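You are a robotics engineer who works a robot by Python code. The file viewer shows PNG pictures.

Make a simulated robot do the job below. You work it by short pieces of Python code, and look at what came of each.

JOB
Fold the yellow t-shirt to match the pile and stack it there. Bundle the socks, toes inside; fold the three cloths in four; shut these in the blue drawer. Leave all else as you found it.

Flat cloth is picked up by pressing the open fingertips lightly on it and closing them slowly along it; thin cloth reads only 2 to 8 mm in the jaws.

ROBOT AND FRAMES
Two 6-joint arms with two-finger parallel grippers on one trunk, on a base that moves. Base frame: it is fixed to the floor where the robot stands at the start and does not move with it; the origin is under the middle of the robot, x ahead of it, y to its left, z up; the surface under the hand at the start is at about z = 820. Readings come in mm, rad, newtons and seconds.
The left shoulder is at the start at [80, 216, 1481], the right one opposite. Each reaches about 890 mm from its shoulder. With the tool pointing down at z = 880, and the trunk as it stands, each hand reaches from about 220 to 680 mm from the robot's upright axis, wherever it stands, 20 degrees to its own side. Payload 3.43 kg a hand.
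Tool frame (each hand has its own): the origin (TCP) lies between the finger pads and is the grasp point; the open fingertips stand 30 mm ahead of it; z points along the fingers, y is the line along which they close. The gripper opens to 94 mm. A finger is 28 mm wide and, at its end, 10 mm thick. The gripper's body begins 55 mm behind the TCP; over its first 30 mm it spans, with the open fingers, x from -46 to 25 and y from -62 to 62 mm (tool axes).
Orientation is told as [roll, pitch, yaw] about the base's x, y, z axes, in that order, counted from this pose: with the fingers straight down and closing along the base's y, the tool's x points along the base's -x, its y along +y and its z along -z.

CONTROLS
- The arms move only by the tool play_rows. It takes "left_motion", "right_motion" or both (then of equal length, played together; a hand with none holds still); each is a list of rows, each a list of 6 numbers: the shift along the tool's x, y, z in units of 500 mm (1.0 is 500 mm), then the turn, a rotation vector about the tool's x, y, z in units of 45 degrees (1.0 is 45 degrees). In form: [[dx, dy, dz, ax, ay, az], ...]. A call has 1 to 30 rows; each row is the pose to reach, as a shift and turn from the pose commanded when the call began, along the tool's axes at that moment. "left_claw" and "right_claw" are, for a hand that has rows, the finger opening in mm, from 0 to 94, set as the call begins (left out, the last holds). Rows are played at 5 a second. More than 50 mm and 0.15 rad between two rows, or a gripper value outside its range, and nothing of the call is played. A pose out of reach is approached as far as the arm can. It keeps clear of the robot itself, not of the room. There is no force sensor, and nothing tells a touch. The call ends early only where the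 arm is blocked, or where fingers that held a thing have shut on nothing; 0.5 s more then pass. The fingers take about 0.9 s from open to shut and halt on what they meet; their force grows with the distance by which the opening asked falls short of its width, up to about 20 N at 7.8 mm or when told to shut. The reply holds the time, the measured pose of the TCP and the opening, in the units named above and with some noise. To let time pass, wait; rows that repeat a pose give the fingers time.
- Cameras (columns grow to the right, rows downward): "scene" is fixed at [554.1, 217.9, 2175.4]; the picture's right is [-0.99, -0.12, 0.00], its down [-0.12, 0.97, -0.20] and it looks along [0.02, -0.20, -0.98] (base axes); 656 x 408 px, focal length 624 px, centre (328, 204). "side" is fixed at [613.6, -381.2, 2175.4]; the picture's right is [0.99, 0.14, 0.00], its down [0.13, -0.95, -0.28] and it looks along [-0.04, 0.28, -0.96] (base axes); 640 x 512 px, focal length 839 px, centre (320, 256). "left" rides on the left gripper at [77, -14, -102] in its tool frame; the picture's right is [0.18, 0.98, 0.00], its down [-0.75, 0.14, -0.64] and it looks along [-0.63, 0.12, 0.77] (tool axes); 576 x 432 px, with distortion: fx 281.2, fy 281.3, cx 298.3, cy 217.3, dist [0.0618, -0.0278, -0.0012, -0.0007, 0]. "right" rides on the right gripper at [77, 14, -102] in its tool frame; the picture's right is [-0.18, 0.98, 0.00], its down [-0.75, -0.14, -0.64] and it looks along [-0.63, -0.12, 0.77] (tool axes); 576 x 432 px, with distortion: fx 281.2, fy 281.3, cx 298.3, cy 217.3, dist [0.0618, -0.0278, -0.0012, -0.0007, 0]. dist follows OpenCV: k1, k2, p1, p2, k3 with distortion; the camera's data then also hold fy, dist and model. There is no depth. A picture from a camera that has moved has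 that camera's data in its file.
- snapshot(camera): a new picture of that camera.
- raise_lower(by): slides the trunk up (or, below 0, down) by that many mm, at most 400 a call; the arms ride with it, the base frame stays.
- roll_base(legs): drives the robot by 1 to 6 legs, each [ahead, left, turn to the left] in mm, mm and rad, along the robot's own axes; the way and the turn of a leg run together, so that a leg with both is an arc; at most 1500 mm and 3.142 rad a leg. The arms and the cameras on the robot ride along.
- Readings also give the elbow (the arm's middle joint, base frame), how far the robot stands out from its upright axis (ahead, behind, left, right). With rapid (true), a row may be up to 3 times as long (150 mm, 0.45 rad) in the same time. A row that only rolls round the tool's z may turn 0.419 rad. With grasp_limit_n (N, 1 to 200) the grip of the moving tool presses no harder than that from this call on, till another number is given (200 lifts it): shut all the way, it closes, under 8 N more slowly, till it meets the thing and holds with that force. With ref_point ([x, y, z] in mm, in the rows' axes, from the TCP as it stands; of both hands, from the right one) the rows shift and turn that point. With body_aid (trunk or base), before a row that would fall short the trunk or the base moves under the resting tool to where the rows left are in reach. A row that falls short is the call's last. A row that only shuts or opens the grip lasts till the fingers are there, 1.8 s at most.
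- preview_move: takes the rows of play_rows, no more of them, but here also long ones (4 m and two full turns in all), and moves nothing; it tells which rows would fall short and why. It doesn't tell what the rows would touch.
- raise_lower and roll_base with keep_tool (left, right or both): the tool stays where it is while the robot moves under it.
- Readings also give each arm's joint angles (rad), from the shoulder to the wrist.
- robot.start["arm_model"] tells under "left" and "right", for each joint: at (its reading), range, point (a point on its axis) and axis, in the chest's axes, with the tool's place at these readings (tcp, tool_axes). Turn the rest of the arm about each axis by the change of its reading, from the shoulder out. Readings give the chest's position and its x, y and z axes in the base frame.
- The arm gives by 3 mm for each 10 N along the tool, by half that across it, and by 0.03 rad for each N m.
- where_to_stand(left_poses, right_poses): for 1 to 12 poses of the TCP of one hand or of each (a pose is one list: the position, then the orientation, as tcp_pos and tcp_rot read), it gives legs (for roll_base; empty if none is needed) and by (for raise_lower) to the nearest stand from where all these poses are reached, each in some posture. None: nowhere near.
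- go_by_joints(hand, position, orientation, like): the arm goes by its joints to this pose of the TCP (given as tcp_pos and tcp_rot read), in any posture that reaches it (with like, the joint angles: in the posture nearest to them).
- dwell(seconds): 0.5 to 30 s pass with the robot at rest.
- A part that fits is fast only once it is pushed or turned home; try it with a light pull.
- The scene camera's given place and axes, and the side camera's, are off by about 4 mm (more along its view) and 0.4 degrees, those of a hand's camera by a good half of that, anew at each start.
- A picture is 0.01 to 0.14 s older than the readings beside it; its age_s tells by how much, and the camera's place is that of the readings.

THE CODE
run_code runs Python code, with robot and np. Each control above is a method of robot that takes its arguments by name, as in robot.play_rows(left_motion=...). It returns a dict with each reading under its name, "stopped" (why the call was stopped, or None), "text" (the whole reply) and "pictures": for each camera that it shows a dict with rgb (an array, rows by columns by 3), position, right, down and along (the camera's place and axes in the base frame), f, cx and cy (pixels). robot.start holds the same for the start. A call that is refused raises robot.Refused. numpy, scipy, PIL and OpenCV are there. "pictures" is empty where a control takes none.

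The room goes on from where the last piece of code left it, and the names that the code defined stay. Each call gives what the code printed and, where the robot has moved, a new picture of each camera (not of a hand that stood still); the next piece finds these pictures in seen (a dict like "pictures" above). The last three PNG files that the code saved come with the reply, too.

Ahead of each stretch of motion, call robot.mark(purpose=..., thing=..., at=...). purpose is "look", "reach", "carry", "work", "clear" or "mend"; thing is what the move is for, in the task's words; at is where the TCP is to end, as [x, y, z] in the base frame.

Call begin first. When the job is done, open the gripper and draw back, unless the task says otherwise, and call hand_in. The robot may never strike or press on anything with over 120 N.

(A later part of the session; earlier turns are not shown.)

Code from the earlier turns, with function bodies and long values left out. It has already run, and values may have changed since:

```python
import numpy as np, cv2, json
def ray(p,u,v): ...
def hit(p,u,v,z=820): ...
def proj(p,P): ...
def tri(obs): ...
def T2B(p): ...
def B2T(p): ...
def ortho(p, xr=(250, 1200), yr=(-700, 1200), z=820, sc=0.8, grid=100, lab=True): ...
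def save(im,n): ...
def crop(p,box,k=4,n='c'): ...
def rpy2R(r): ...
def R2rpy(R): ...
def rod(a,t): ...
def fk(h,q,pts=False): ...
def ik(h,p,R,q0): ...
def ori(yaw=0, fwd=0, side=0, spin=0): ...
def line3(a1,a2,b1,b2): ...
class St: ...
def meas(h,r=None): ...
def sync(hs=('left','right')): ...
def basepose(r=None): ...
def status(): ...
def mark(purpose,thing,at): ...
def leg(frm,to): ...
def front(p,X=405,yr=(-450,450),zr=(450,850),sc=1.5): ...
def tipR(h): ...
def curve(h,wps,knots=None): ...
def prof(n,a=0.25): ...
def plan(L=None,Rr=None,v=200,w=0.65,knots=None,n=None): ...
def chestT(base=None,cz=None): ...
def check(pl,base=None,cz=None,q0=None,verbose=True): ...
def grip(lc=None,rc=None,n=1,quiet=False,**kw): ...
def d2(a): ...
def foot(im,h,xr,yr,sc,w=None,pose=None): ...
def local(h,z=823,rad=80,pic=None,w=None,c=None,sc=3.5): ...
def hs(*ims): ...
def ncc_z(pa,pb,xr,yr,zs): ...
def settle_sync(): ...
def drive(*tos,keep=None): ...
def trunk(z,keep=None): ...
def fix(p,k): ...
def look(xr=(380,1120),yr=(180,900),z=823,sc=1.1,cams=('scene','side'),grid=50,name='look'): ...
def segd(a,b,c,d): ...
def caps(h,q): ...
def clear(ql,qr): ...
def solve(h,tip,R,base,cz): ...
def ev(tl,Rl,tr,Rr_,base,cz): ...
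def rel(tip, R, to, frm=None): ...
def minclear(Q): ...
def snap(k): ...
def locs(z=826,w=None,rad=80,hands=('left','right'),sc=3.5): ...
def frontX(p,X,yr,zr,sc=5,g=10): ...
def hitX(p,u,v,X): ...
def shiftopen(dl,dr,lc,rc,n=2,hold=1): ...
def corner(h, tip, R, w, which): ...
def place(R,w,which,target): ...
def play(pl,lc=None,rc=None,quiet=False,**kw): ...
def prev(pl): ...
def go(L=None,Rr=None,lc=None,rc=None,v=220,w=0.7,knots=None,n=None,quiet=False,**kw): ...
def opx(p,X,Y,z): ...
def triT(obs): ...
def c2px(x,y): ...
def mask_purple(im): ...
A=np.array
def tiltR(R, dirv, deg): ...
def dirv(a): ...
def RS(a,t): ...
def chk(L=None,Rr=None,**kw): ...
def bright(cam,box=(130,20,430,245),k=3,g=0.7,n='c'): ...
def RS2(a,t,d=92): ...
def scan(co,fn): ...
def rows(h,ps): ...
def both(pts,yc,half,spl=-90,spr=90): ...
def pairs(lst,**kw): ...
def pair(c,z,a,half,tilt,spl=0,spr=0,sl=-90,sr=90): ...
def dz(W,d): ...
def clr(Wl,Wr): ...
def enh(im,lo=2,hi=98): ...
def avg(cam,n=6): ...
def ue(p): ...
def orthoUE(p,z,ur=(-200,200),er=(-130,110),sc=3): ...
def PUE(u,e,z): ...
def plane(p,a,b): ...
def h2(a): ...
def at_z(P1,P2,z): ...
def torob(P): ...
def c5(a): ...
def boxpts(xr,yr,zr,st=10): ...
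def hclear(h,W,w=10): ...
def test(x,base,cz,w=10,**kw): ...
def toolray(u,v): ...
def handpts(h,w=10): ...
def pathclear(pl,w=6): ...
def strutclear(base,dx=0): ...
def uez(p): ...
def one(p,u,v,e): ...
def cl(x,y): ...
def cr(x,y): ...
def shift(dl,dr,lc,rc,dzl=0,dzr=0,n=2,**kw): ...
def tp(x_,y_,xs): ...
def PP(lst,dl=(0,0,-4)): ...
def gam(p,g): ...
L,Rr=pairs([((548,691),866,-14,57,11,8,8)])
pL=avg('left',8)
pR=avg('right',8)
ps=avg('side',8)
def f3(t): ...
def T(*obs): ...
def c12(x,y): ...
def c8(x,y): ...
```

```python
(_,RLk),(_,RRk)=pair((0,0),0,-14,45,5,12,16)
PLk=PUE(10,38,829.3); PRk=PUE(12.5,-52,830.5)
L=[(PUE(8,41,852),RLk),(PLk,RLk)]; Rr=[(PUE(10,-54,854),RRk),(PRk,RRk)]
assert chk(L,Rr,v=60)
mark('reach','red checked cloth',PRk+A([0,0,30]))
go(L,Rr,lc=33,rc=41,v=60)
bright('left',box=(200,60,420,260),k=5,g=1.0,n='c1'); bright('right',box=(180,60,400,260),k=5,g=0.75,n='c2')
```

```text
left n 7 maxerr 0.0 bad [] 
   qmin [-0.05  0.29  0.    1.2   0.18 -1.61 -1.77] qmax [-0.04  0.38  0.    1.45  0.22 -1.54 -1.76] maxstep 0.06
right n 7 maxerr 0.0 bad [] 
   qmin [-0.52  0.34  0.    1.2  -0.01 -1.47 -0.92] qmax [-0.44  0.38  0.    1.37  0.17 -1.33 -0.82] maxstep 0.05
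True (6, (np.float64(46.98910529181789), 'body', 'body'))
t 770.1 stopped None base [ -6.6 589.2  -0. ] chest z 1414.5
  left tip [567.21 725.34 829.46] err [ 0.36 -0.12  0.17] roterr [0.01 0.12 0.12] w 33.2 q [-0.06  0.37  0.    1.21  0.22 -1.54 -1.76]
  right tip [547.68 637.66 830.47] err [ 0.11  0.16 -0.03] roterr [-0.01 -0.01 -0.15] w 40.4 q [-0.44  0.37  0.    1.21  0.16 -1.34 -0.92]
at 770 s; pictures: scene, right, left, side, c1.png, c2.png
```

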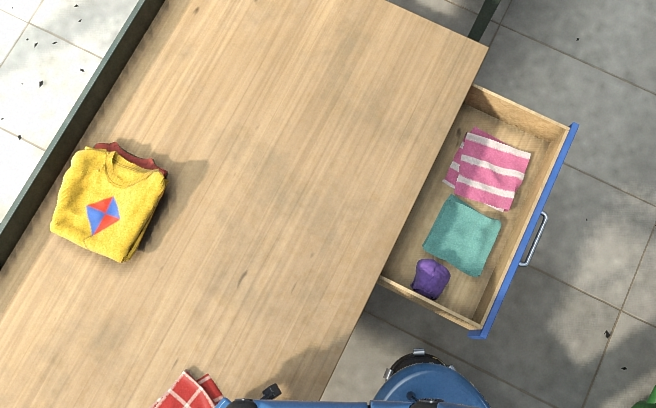

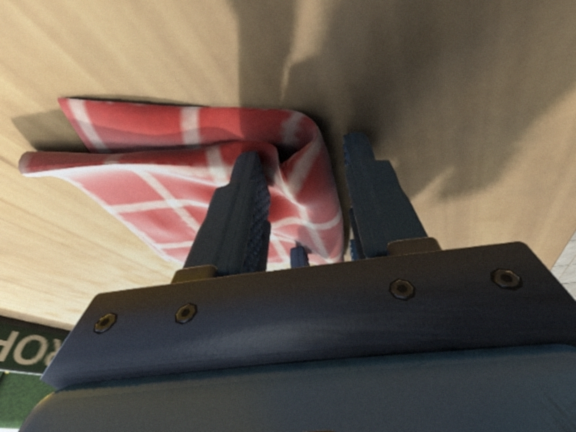

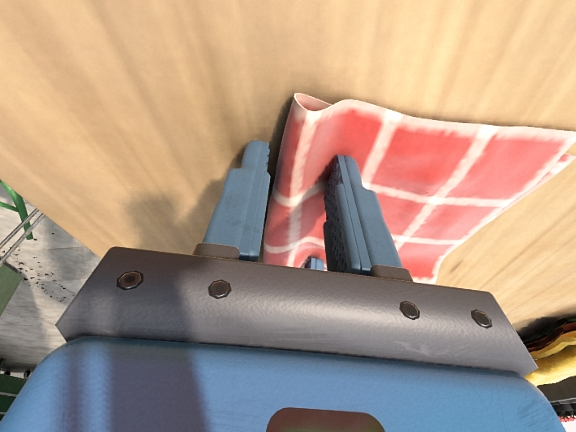

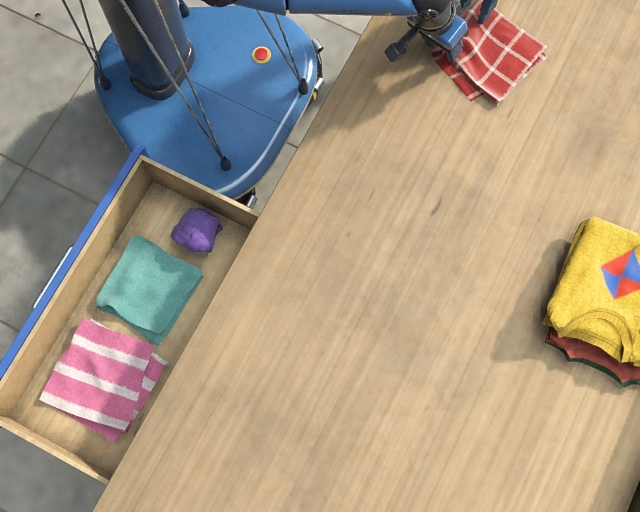

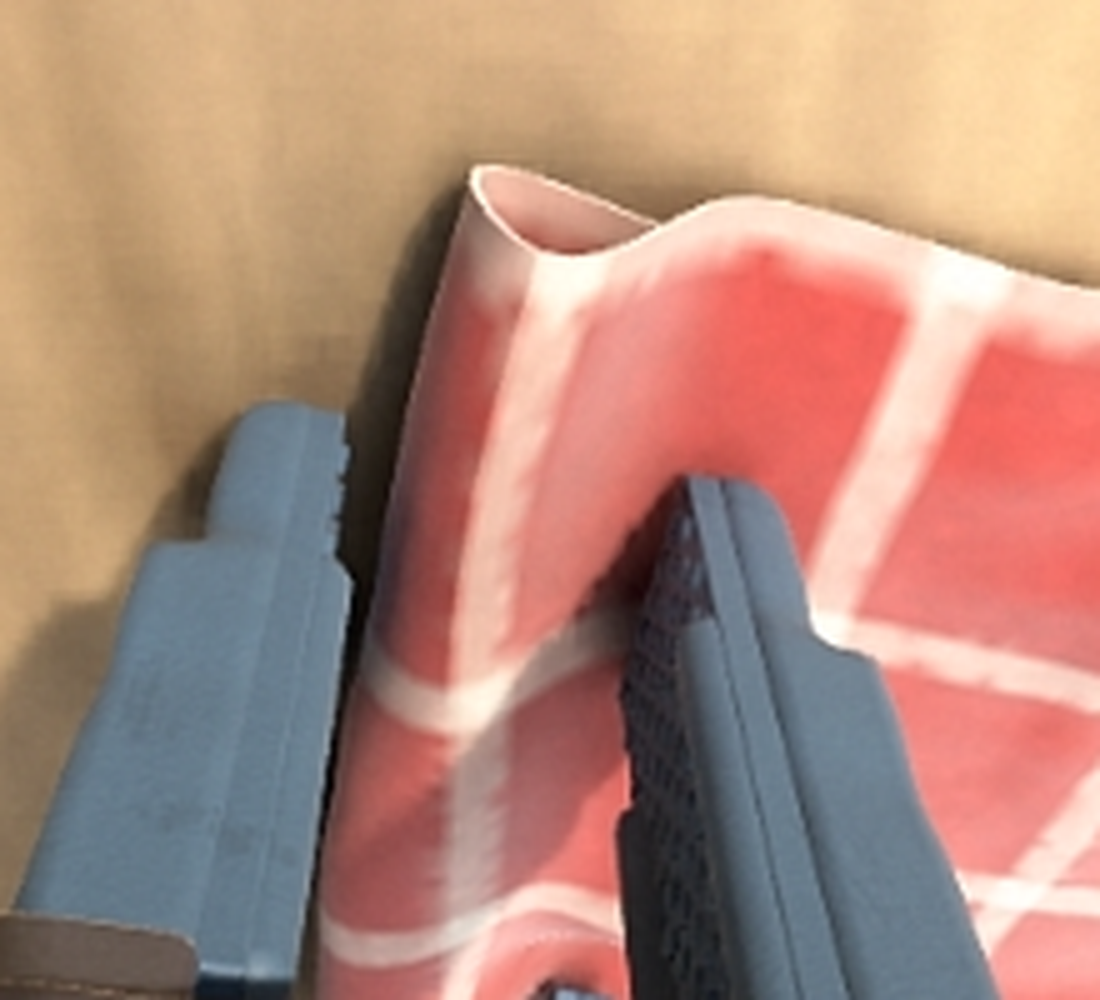

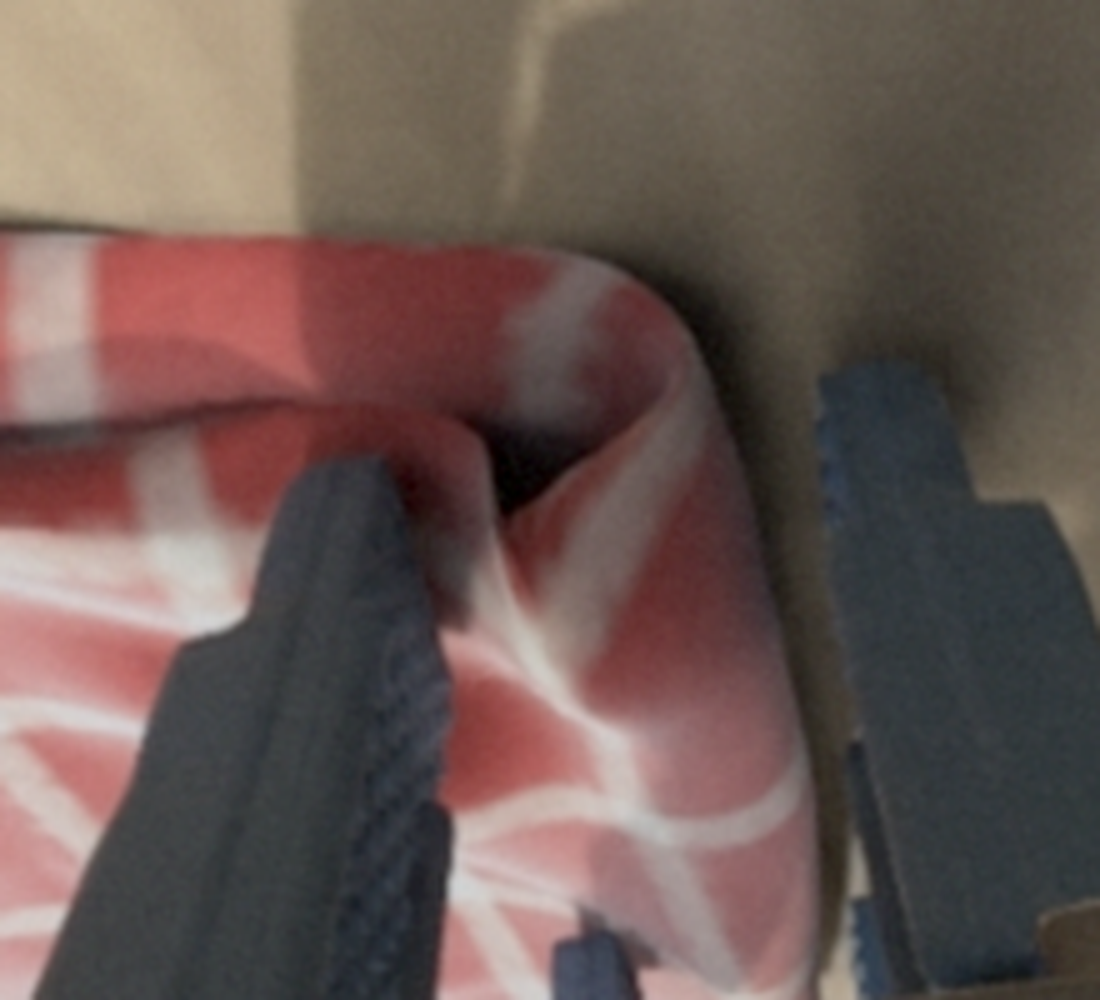

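```python
mark('work','red checked cloth',PRk+A([0,0,30]))
shift(2,0,0,0,-0.5,0,n=3,grasp_limit_n=7.6,quiet=True)
grip(0,0,grasp_limit_n=200)
bright('left',box=(220,70,400,220),k=6,g=1.0,n='c1'); bright('right',box=(210,70,390,220),k=6,g=0.7,n='c2')
```

```text
t 774.5 stopped None base [ -6.6 589.1  -0. ] chest z 1414.5
  left tip [569.07 725.35 831.56] err [0.23 0.36 2.77] roterr [0.04 0.   0.08] w 2.8 q [-0.06  0.38  0.    1.21  0.22 -1.54 -1.76]
  right tip [546.75 638.04 831.38] err [-0.88  0.55  0.87] roterr [-0.04 -0.12 -0.18] w 3.2 q [-0.44  0.37  0.    1.22  0.16 -1.34 -0.92]
at 775 s; pictures: scene, right, left, side, c1.png, c2.png
```

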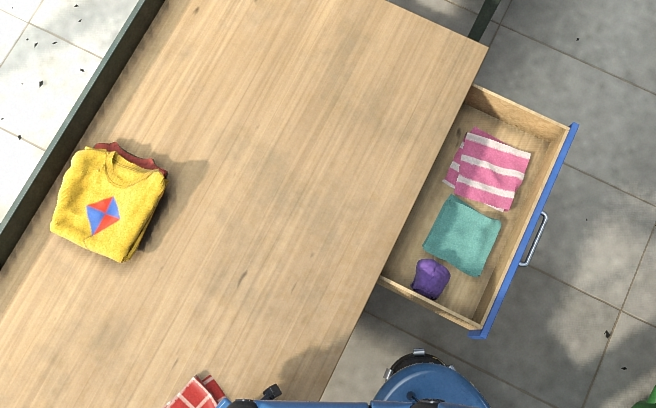

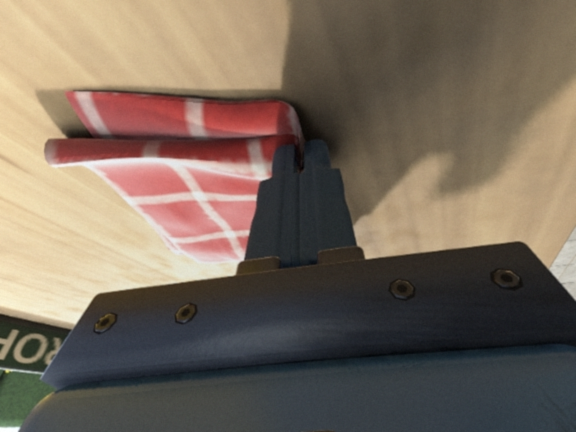

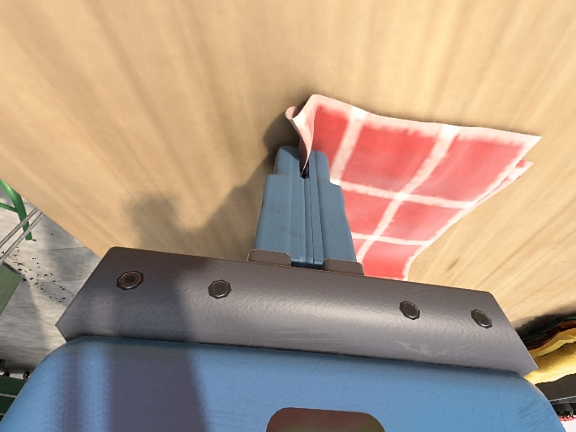

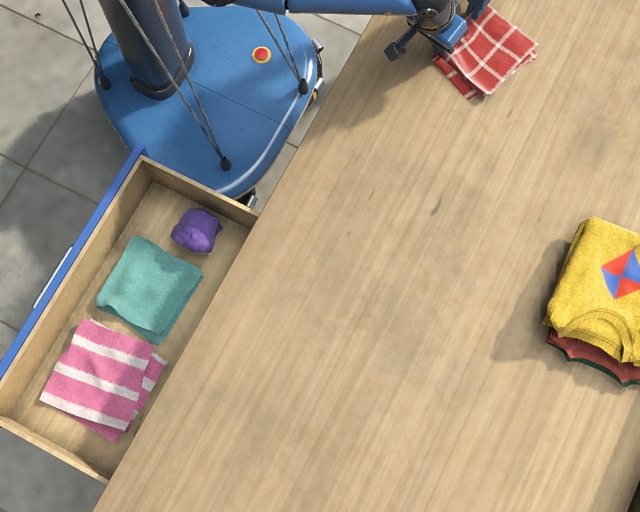

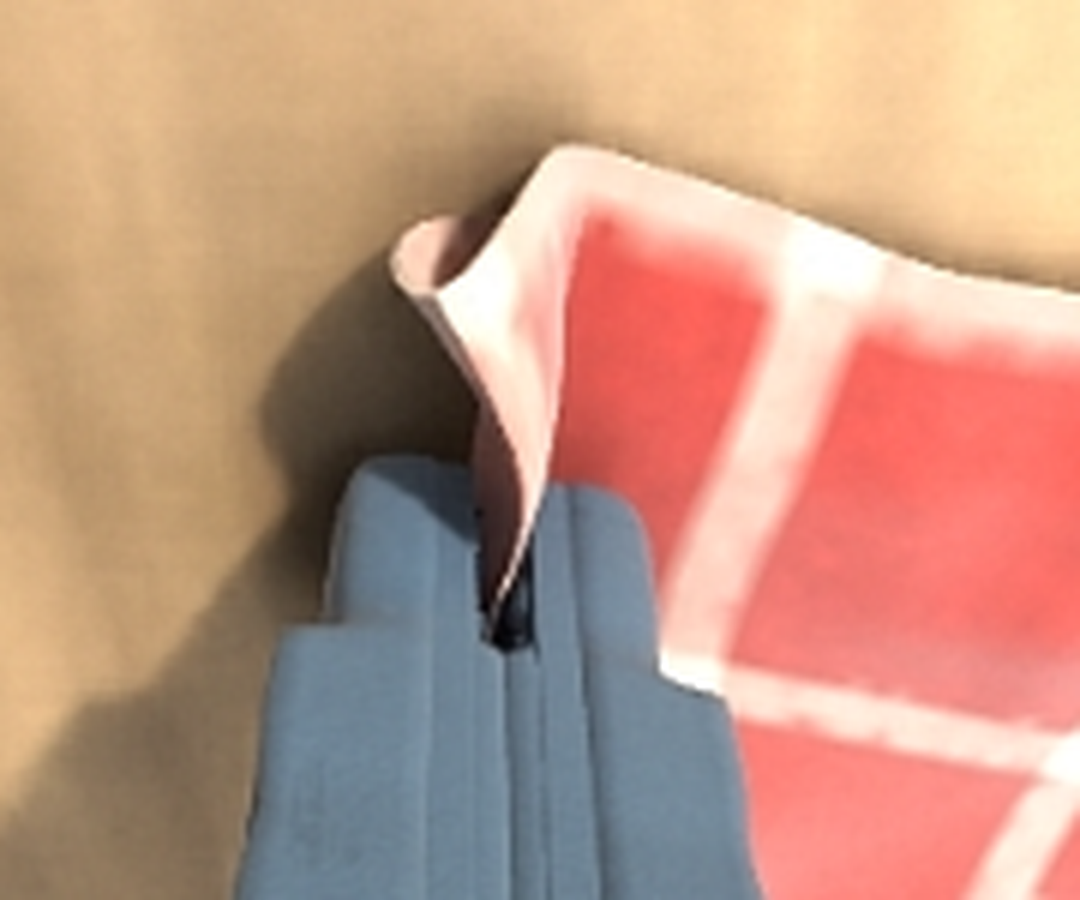

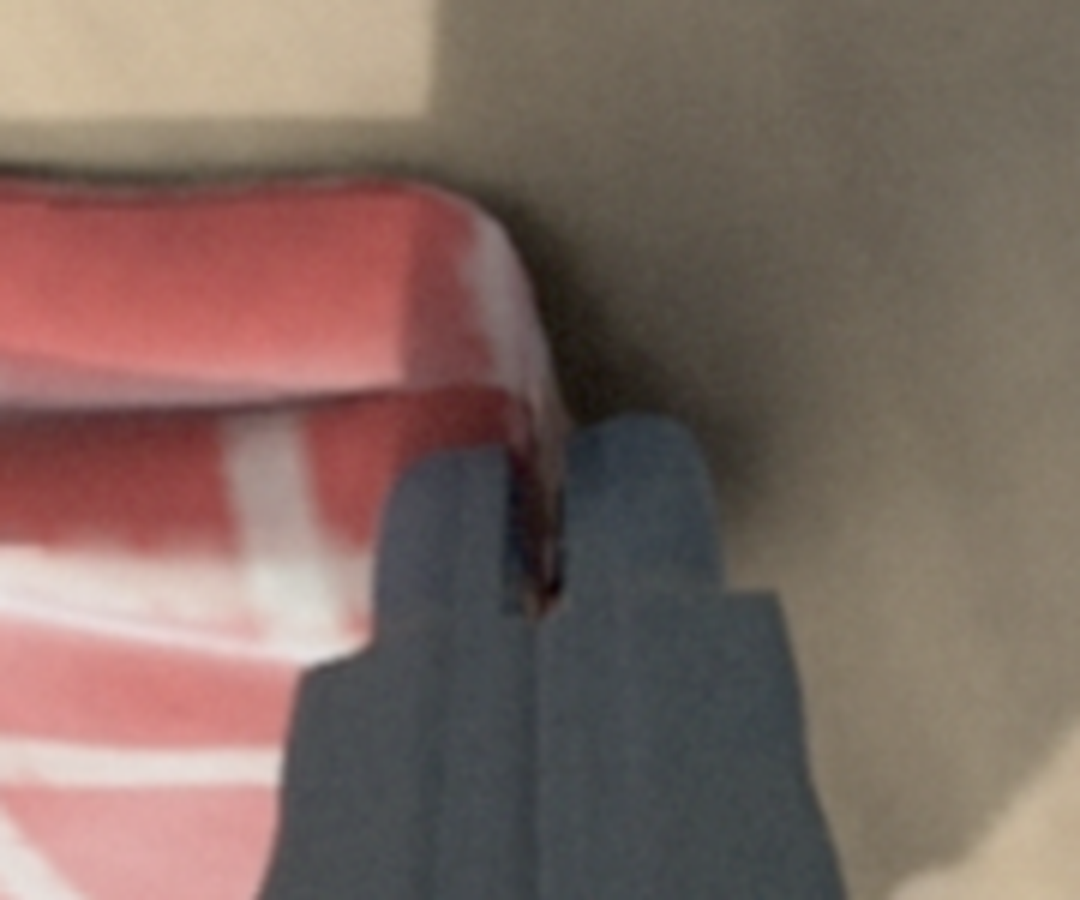

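```python
tl,Rl=tipR('left'); tr,Rr0=tipR('right'); cm=(tl+tr)/2; print(cm,np.degrees(np.arctan2(*(tl-tr)[[1,0]]))-90,np.linalg.norm(tl-tr))
up=[((555,681),872,-14,45,9,12,16),((522,668),945,-8,45,19,12,15),((455,640),985,2,45,27,12,15)]
L,Rr=pairs(up)
assert chk(L,Rr,v=110) and prev(plan(L,Rr,v=110))
mark('carry','red checked cloth',[215,25,755])
go(L,Rr,v=110)
bright('left',box=(130,0,400,260),k=3,g=0.8,n='c1'); bright('right',box=(230,0,480,260),k=3,g=0.7,n='c2')
```

```text
[558.19 681.24 829.65] -13.681693388548638 90.01744275416847
left n 13 maxerr 0.0 bad [] 
   qmin [-0.26 -0.11  0.    1.23  0.07 -1.69 -1.77] qmax [-0.05  0.38  0.    2.25  0.24 -1.55 -1.3 ] maxstep 0.12
right n 13 maxerr 0.0 bad [] 
   qmin [-0.51 -0.01  0.    1.23  0.02 -1.6  -1.15] qmax [-0.44  0.37  0.    2.13  0.16 -1.35 -0.89] maxstep 0.09
True (7, (np.float64(42.86354731140149), 'body', 'body'))
t 777.6 stopped None base [ -6.6 589.1  -0. ] chest z 1414.5
  left tip [453.73 684.75 985.08] err [ 0.29 -0.14  0.05] roterr [-0.04 -0.1  -0.27] w 2.8 q [-0.27 -0.12  0.    2.25  0.07 -1.63 -1.3 ]
  right tip [456.14 594.8  984.83] err [-0.39 -0.12 -0.12] roterr [-0.23  0.1  -0.02] w 2.8 q [-0.51 -0.02  0.    2.14  0.03 -1.59 -1.15]
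at 778 s; pictures: scene, right, left, side, c1.png, c2.png
```

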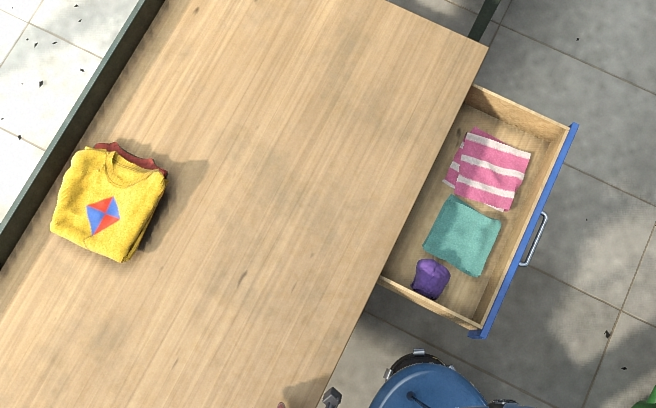

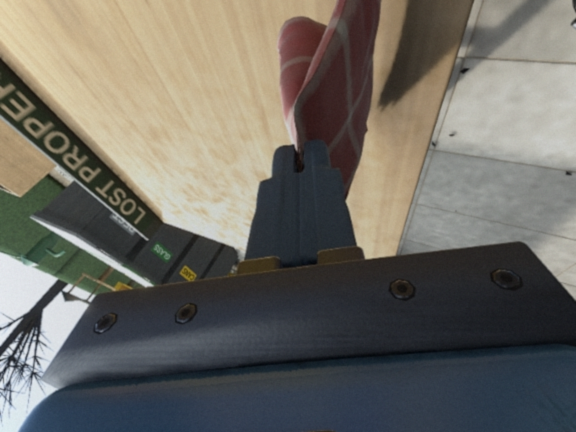

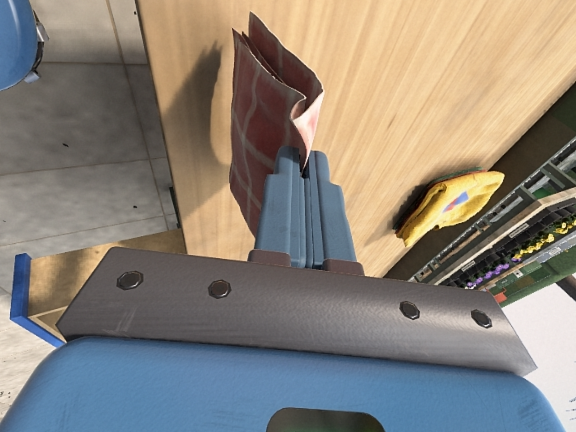

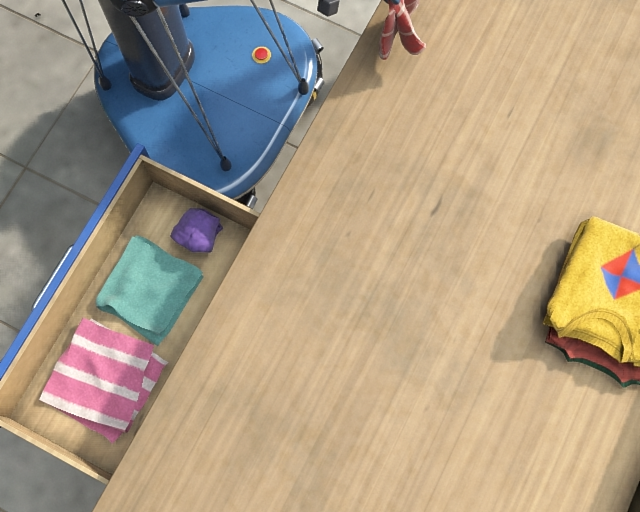

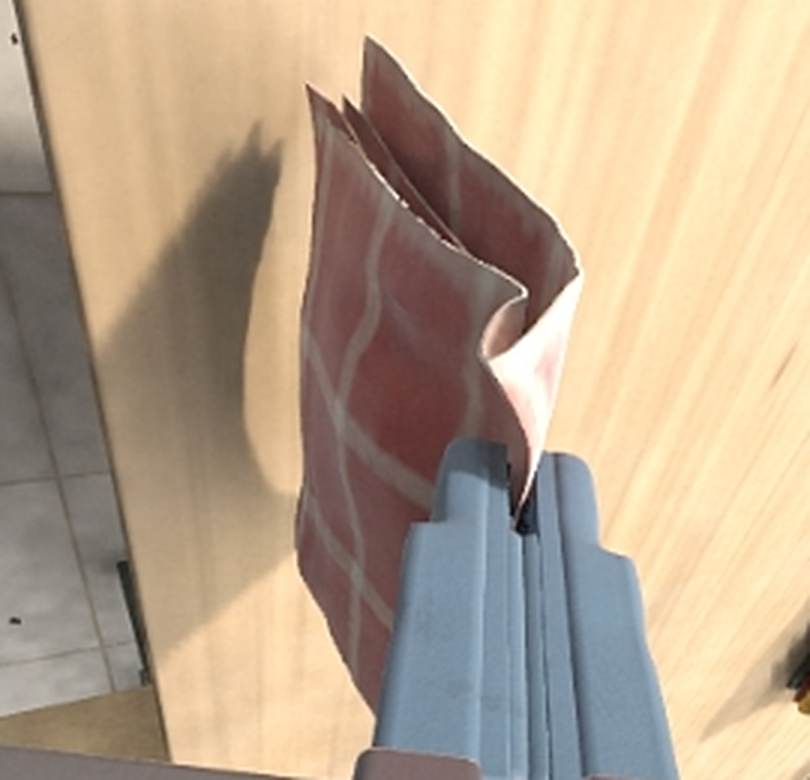

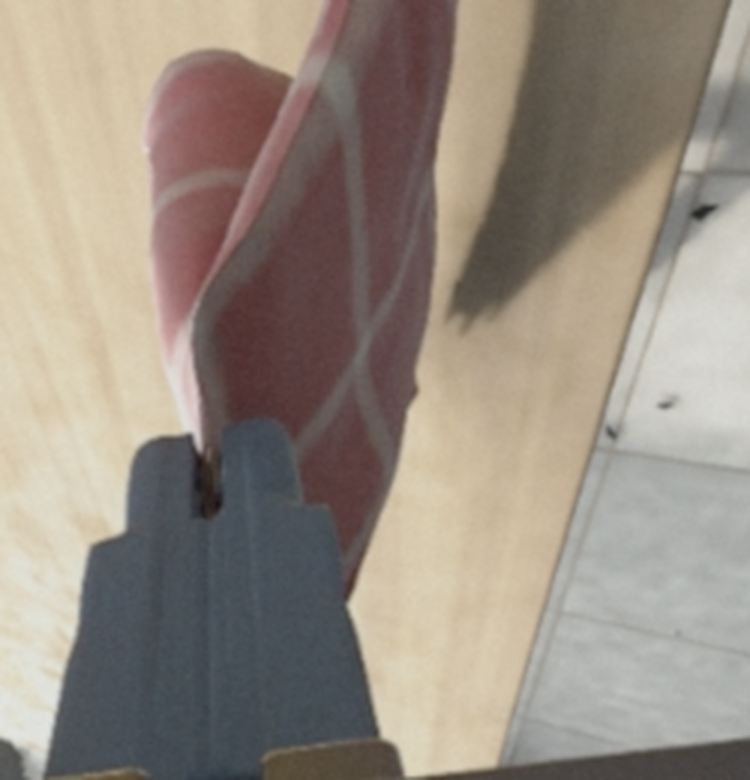

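```python
drive((-68,330,0),(-68,50,-15))
pR=avg('right',6); pL=avg('left',6); ps=avg('side',6); pc=avg('scene',6)
crop(ps,(130,270,260,400),6,'c3'); crop(pc,(390,130,490,230),8,'c4')
save(hs(gam(pL,0.8)['rgb'],gam(pR,0.7)['rgb']),'h')
```

```text
t 783.2 stopped None base [-69.3  47.6 -15.5] chest z 1414.5
  left tip [398.13  17.26 985.35] err [ 0.06 -0.86 -0.05] roterr [ 0.05  0.01 -0.  ] w 2.8 q [-0.27 -0.12  0.    2.26  0.07 -1.63 -1.3 ]
  right tip [377.08 -70.16 984.85] err [ 0.06 -0.86 -0.13] roterr [ 0.05  0.01 -0.  ] w 2.8 q [-0.51 -0.01  0.    2.14  0.03 -1.59 -1.15]
at 784 s; pictures: scene, right, left, side, c3.png, c4.png, h.png
```

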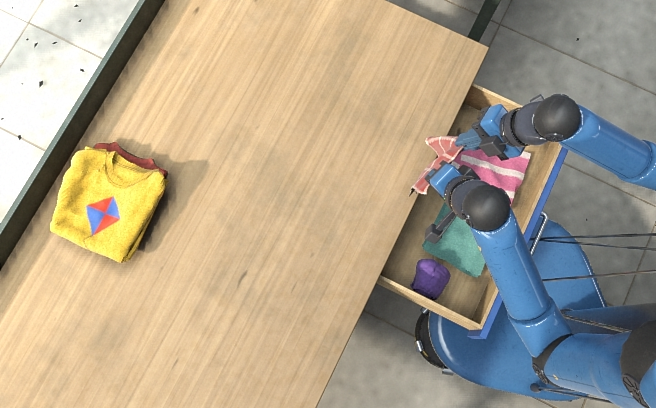

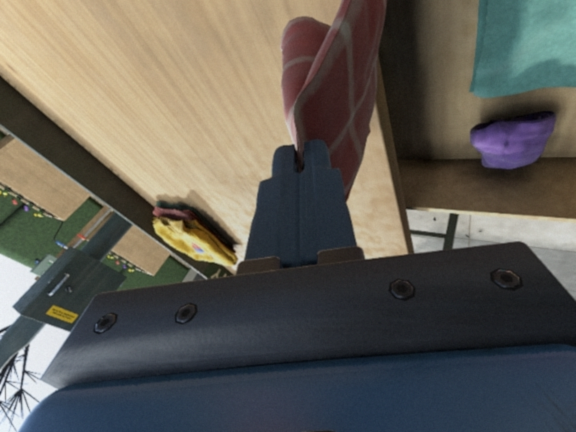

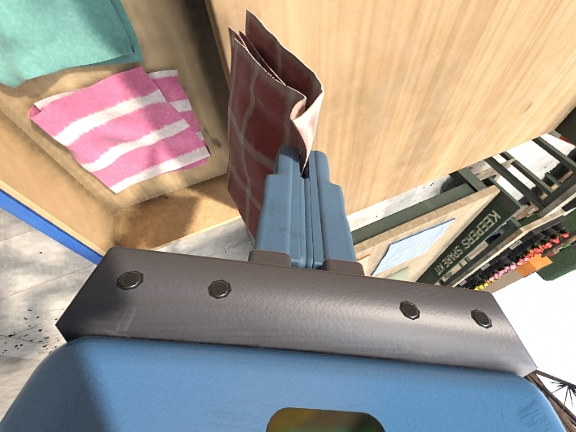

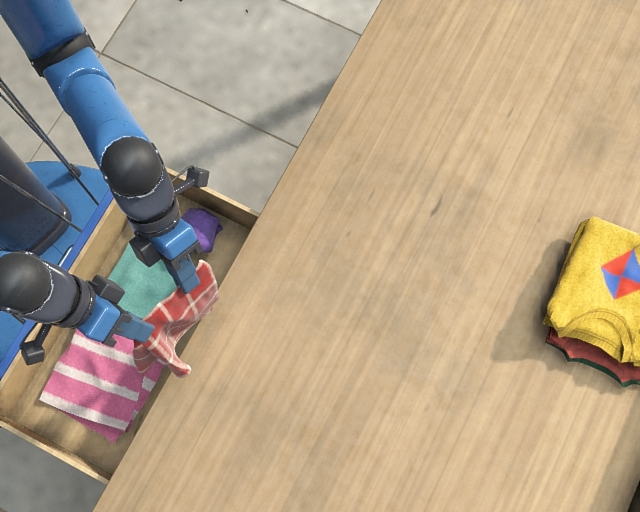

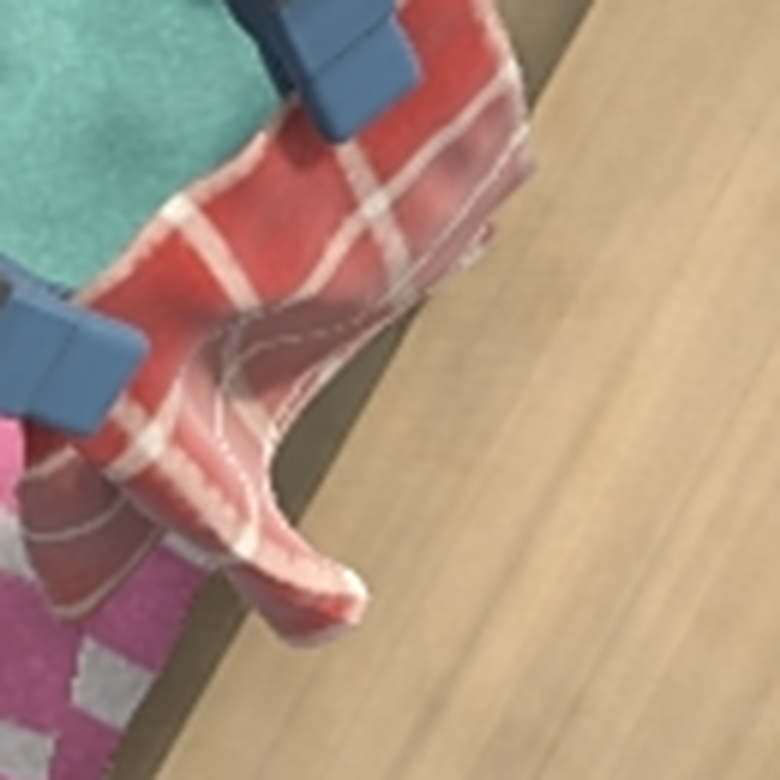

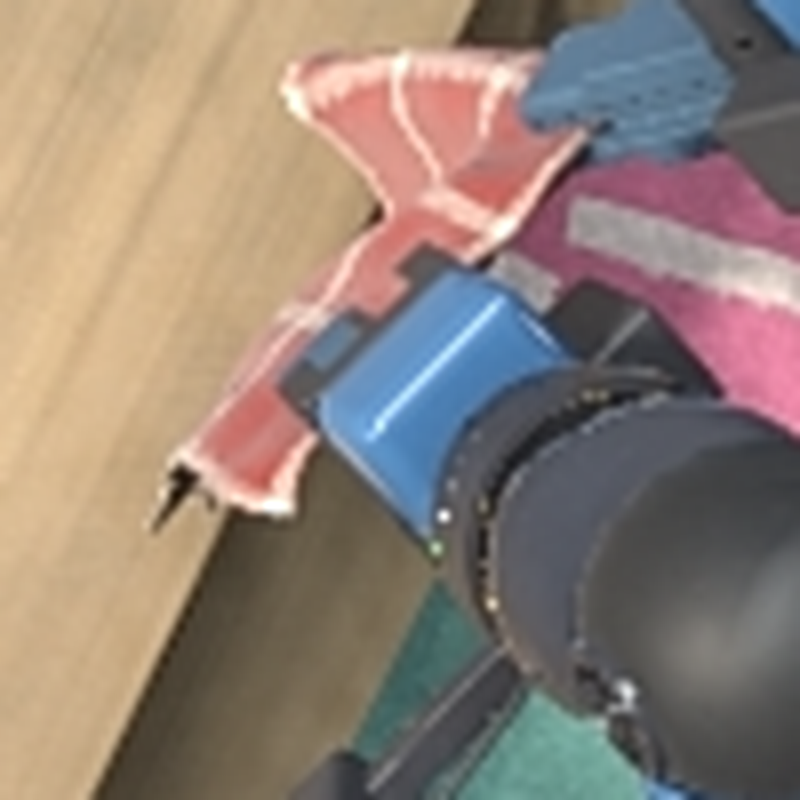

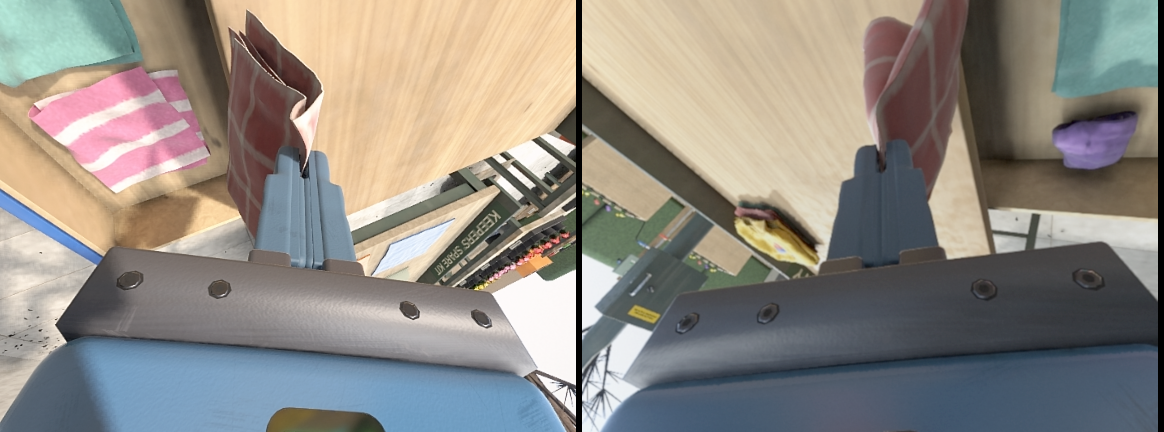

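```python
tl,_=tipR('left'); tr,_=tipR('right'); c0=(tl+tr)/2; c0[2]=0; U=dirv(-13.5); E=dirv(76.5)
def s6(x,y): return 130+x/6-.42,270+y/6-.42
def c8b(x,y): return 390+x/8-.44,130+y/8-.44
print('near fold corner',T((pL,228,186),(ps,*s6(65,615))))
print('far fold corner',T((pR,298,17),(ps,*s6(305,642))),T((pc,*c8b(285,85)),(ps,*s6(362,610))))
print('open top corner',T((pL,247,10),(pc,*c8b(150,532))),T((pL,247,10),(ps,*s6(532,165))))
print('open bottom corner',T((pL,229,28),(pR,369,132)))
for Yc in (20,):
  hf=45
  dn1=[((345,Yc-25),955,-6,hf,28,12,15),((348,Yc),880,0,hf,30,12,15),((384,Yc),826,0,hf,32,12,15)]
  dn2=[((362,Yc),810,0,hf,30,12,15),((312,Yc),794,0,hf,25,12,15)]
  dn3=[((268,Yc),768,0,hf,19,12,15),((238,Yc),742,0,hf,13,12,15),((220,Yc),722,0,hf,8,12,15)]
  L,Rr=pairs(dn1+dn2+dn3); chk(L,Rr,v=120); pl=plan(L,Rr,v=120); print(prev(pl),pathclear(pl,20))
```

```text
near fold corner ([-1.2, -96.5, 857.8], array([2.2, 2.2]))
far fold corner ([53.4, -60.4, 856.0], array([0.8, 0.8])) ([60.6, -44.1, 866.0], array([0.2, 0.2]))
open top corner ([10.6, 77.1, 868.8], array([1.2, 1.2])) ([12.8, 73.2, 861.6], array([0.2, 0.2]))
open bottom corner ([4.9, 52.8, 835.9], array([2.8, 2.8]))
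left n 23 maxerr 0.0 bad [] 
   qmin [-0.51 -0.47  0.    1.74 -0.13 -1.62 -1.29] qmax [-0.27 -0.14  0.    2.33  0.06 -0.97 -0.81] maxstep 0.09
right n 23 maxerr 0.0 bad [] 
   qmin [-0.65 -0.24  0.    1.57  0.03 -1.59 -1.38] qmax [-0.52 -0.03  0.    2.17  0.21 -0.98 -1.15] maxstep 0.09
True (5, (np.float64(42.217152566786154), 'body', 'body'))
True {'left': [((8, 'fing', 'table'), 11), ((18, 'body', 'front'), 22), ((19, 'fing', 'table'), 12)], 'right': [((6, 'fing', 'table'), 11), ((16, 'fing', 'table'), 10), ((17, 'body', 'front'), 22)]}
at 784 s; pictures: scene, side
```

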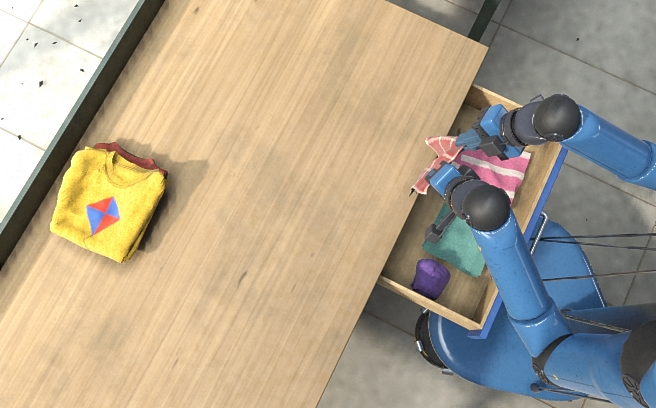

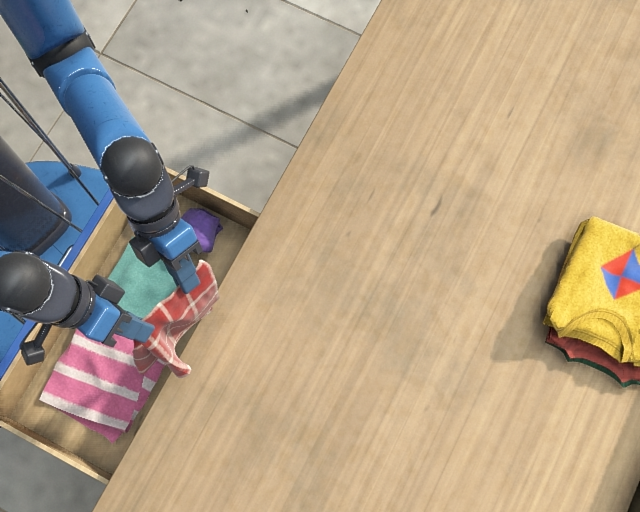

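```python
Yc=28; hf=45
dn1=[((345,Yc-25),955,-6,hf,28,12,15),((348,Yc),880,0,hf,30,12,15),((381,Yc),827,0,hf,32,12,15)]
dn2=[((360,Yc),810,0,hf,30,12,15),((310,Yc),794,0,hf,26,12,15)]
L,Rr=pairs(dn1+dn2); pl=plan(L,Rr,v=125); pc_=pathclear(pl,6); print(pc_)
assert min(v[0][0][0] for v in pc_.values())>=7
mark('carry','red checked cloth',[230,Yc,735])
go(L,Rr,v=125)
bright('left',box=(150,0,500,280),k=3,g=0.65,n='c1'); bright('right',box=(130,0,480,280),k=3,g=0.6,n='c2')
crop(gam(avg('side',4),0.8),(110,230,240,380),6,'c3')
```

```text
{'left': [((12, 'fing', 'table'), 10), ((22, 'fing', 'table'), 11), ((31, 'fing', 'table'), 9)], 'right': [((10, 'fing', 'table'), 10), ((24, 'fing', 'table'), 11), ((26, 'fing', 'table'), 9)]}
t 787.2 stopped None base [-69.3  47.9 -15.5] chest z 1414.5
  left tip [310.65  73.23 793.84] err [ 0.63  0.24 -0.17] roterr [ 0.05 -0.09 -0.18] w 2.8 q [-0.4  -0.46  0.    1.92 -0.13 -0.97 -0.91]
  right tip [309.89 -16.65 794.07] err [-0.11  0.31  0.05] roterr [ 0.07 -0.01  0.  ] w 2.8 q [-0.65 -0.2   0.    1.72  0.1  -1.   -1.29]
at 787 s; pictures: scene, right, left, side, c1.png, c2.png, c3.png
```

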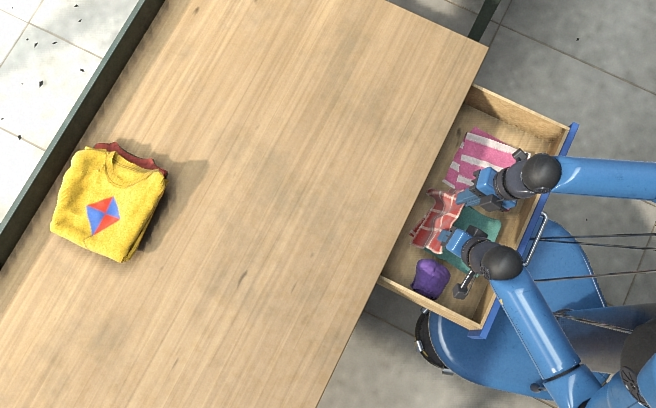

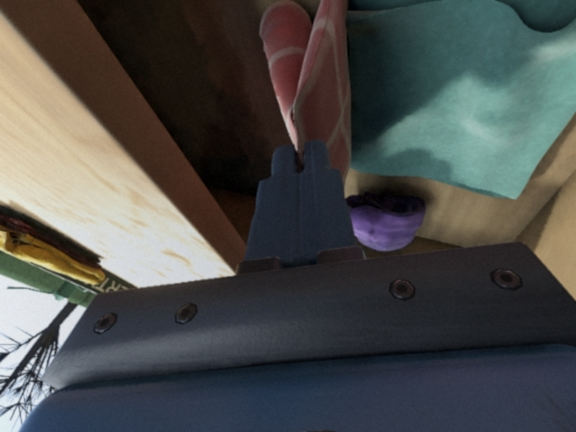

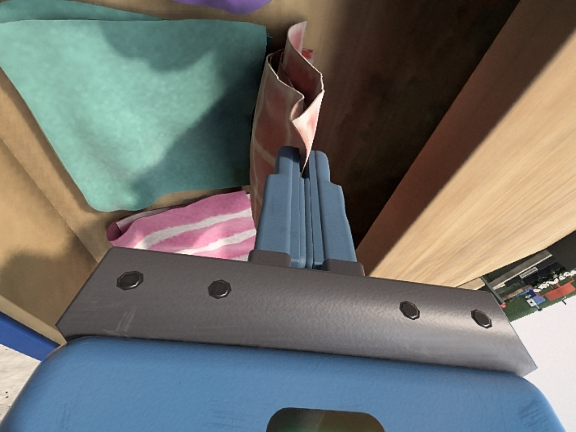

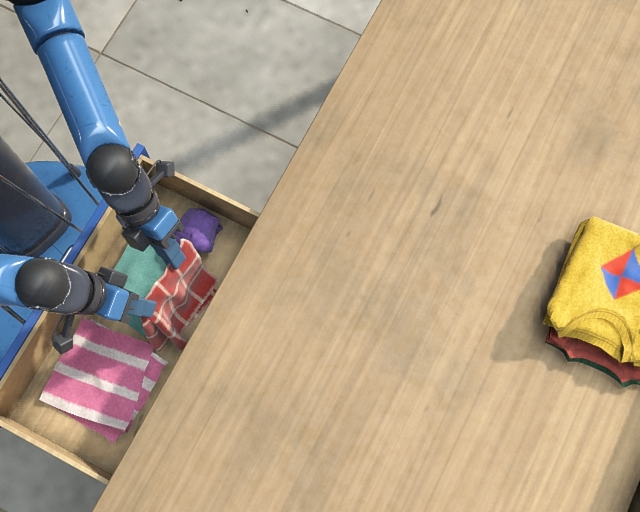

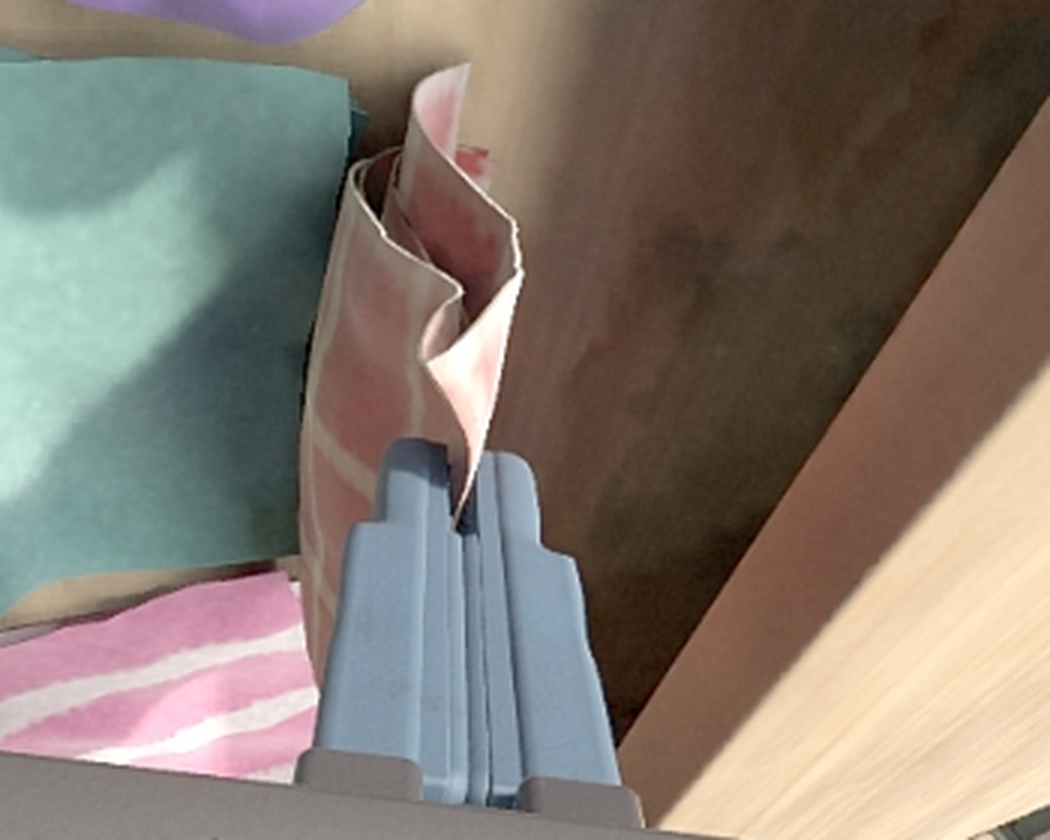

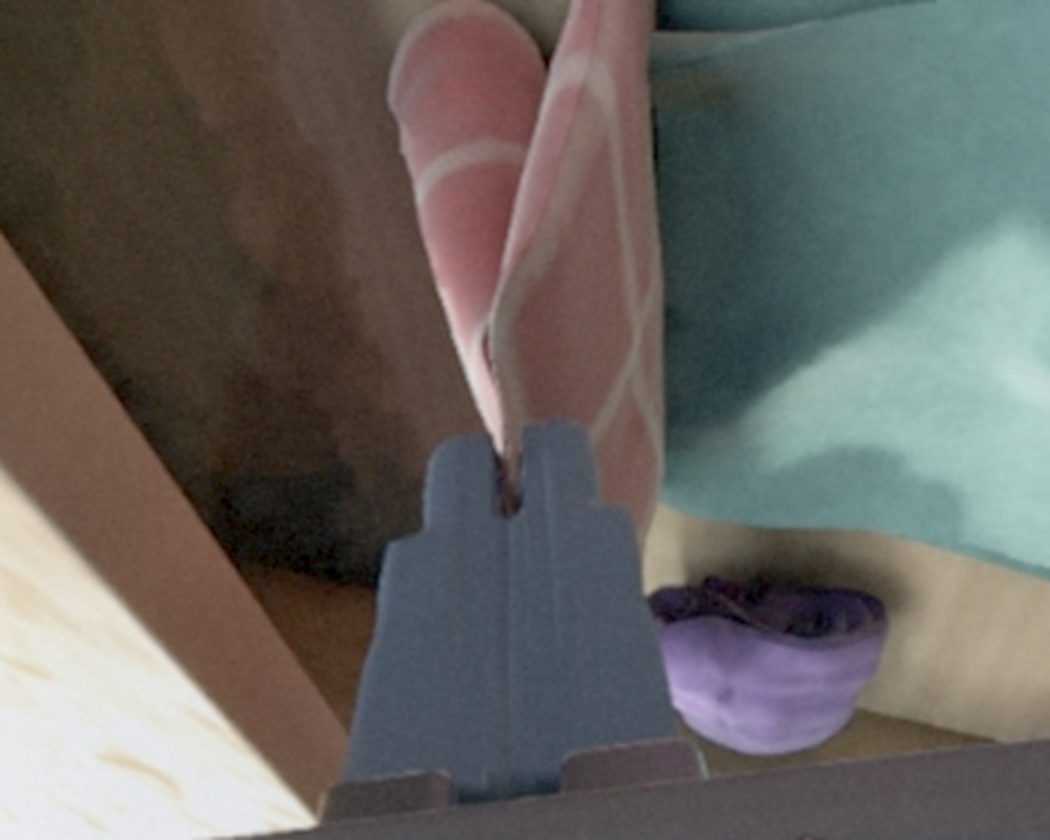

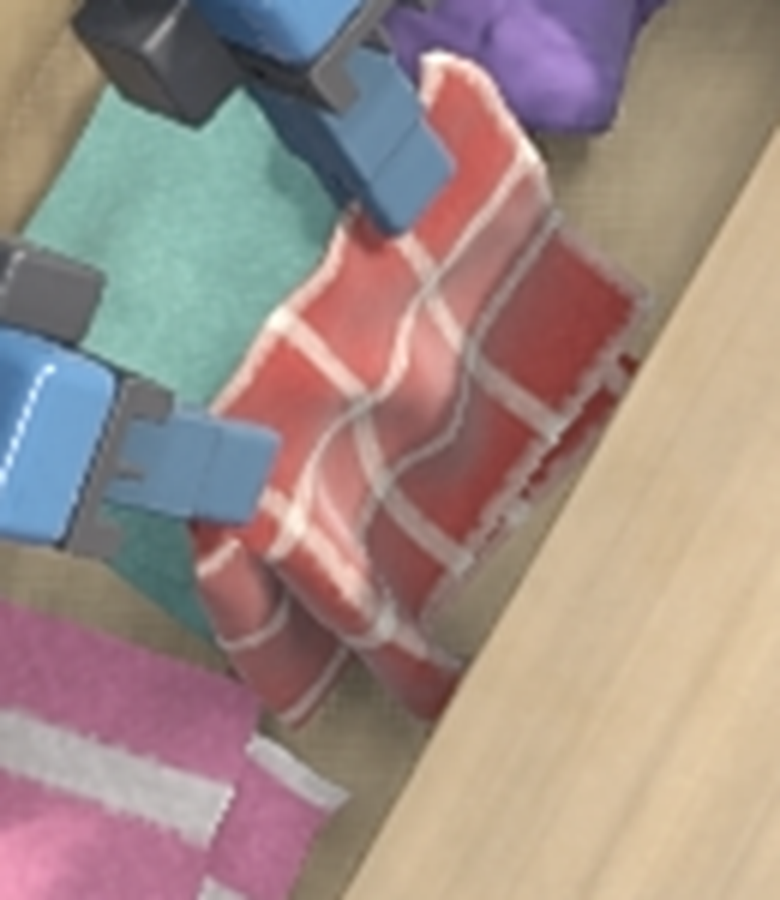

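```python
dn3=[((280,Yc),768,-3,hf,21,12,15),((250,Yc),737,-6,hf,14,12,15),((228,Yc),713,-7,hf,8,12,15)]
L,Rr=pairs(dn3); chk(L,Rr,v=90); pl=plan(L,Rr,v=90); pc_=pathclear(pl,20); print(pc_)
assert min(v[0][0][0] for v in pc_.values())>=6
go(L,Rr,v=90)
bright('left',box=(200,30,560,280),k=3,g=0.8,n='c1'); bright('right',box=(50,20,410,280),k=3,g=0.65,n='c2')
crop(gam(avg('side',4),0.85),(90,220,240,380),6,'c3')
```

```text
left n 8 maxerr 0.0 bad [] 
   qmin [-0.4  -0.47  0.    1.69 -0.11 -1.05 -1.1 ] qmax [-0.38 -0.42  0.    1.91  0.13 -0.97 -0.93] maxstep 0.04
right n 8 maxerr 0.0 bad [] 
   qmin [-0.71 -0.23  0.    1.53  0.09 -1.07 -1.26] qmax [-0.66 -0.2   0.    1.71  0.17 -1.01 -1.1 ] maxstep 0.04
True (4, (np.float64(45.128628935945144), 'body', 'body'))
{'left': [((25, 'body', 'fin'), 7), ((30, 'body', 'fin'), 6), ((40, 'body', 'fin'), 5)], 'right': [((10, 'body', 'fin'), 7), ((15, 'body', 'fin'), 6), ((26, 'body', 'fin'), 5)]}
t 789.3 stopped None base [-69.2  47.8 -15.5] chest z 1414.5
  left tip [233.8   72.74 712.85] err [ 0.3   0.09 -0.16] roterr [-0.04 -0.01  0.08] w 2.8 q [-0.39 -0.42  0.    1.7   0.12 -1.05 -1.09]
  right tip [222.43 -16.26 712.77] err [-0.    0.47 -0.2 ] roterr [-0.11  0.2  -0.18] w 2.8 q [-0.7  -0.22  0.    1.54  0.17 -1.07 -1.09]
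at 789 s; pictures: scene, right, left, side, c1.png, c2.png, c3.png
```

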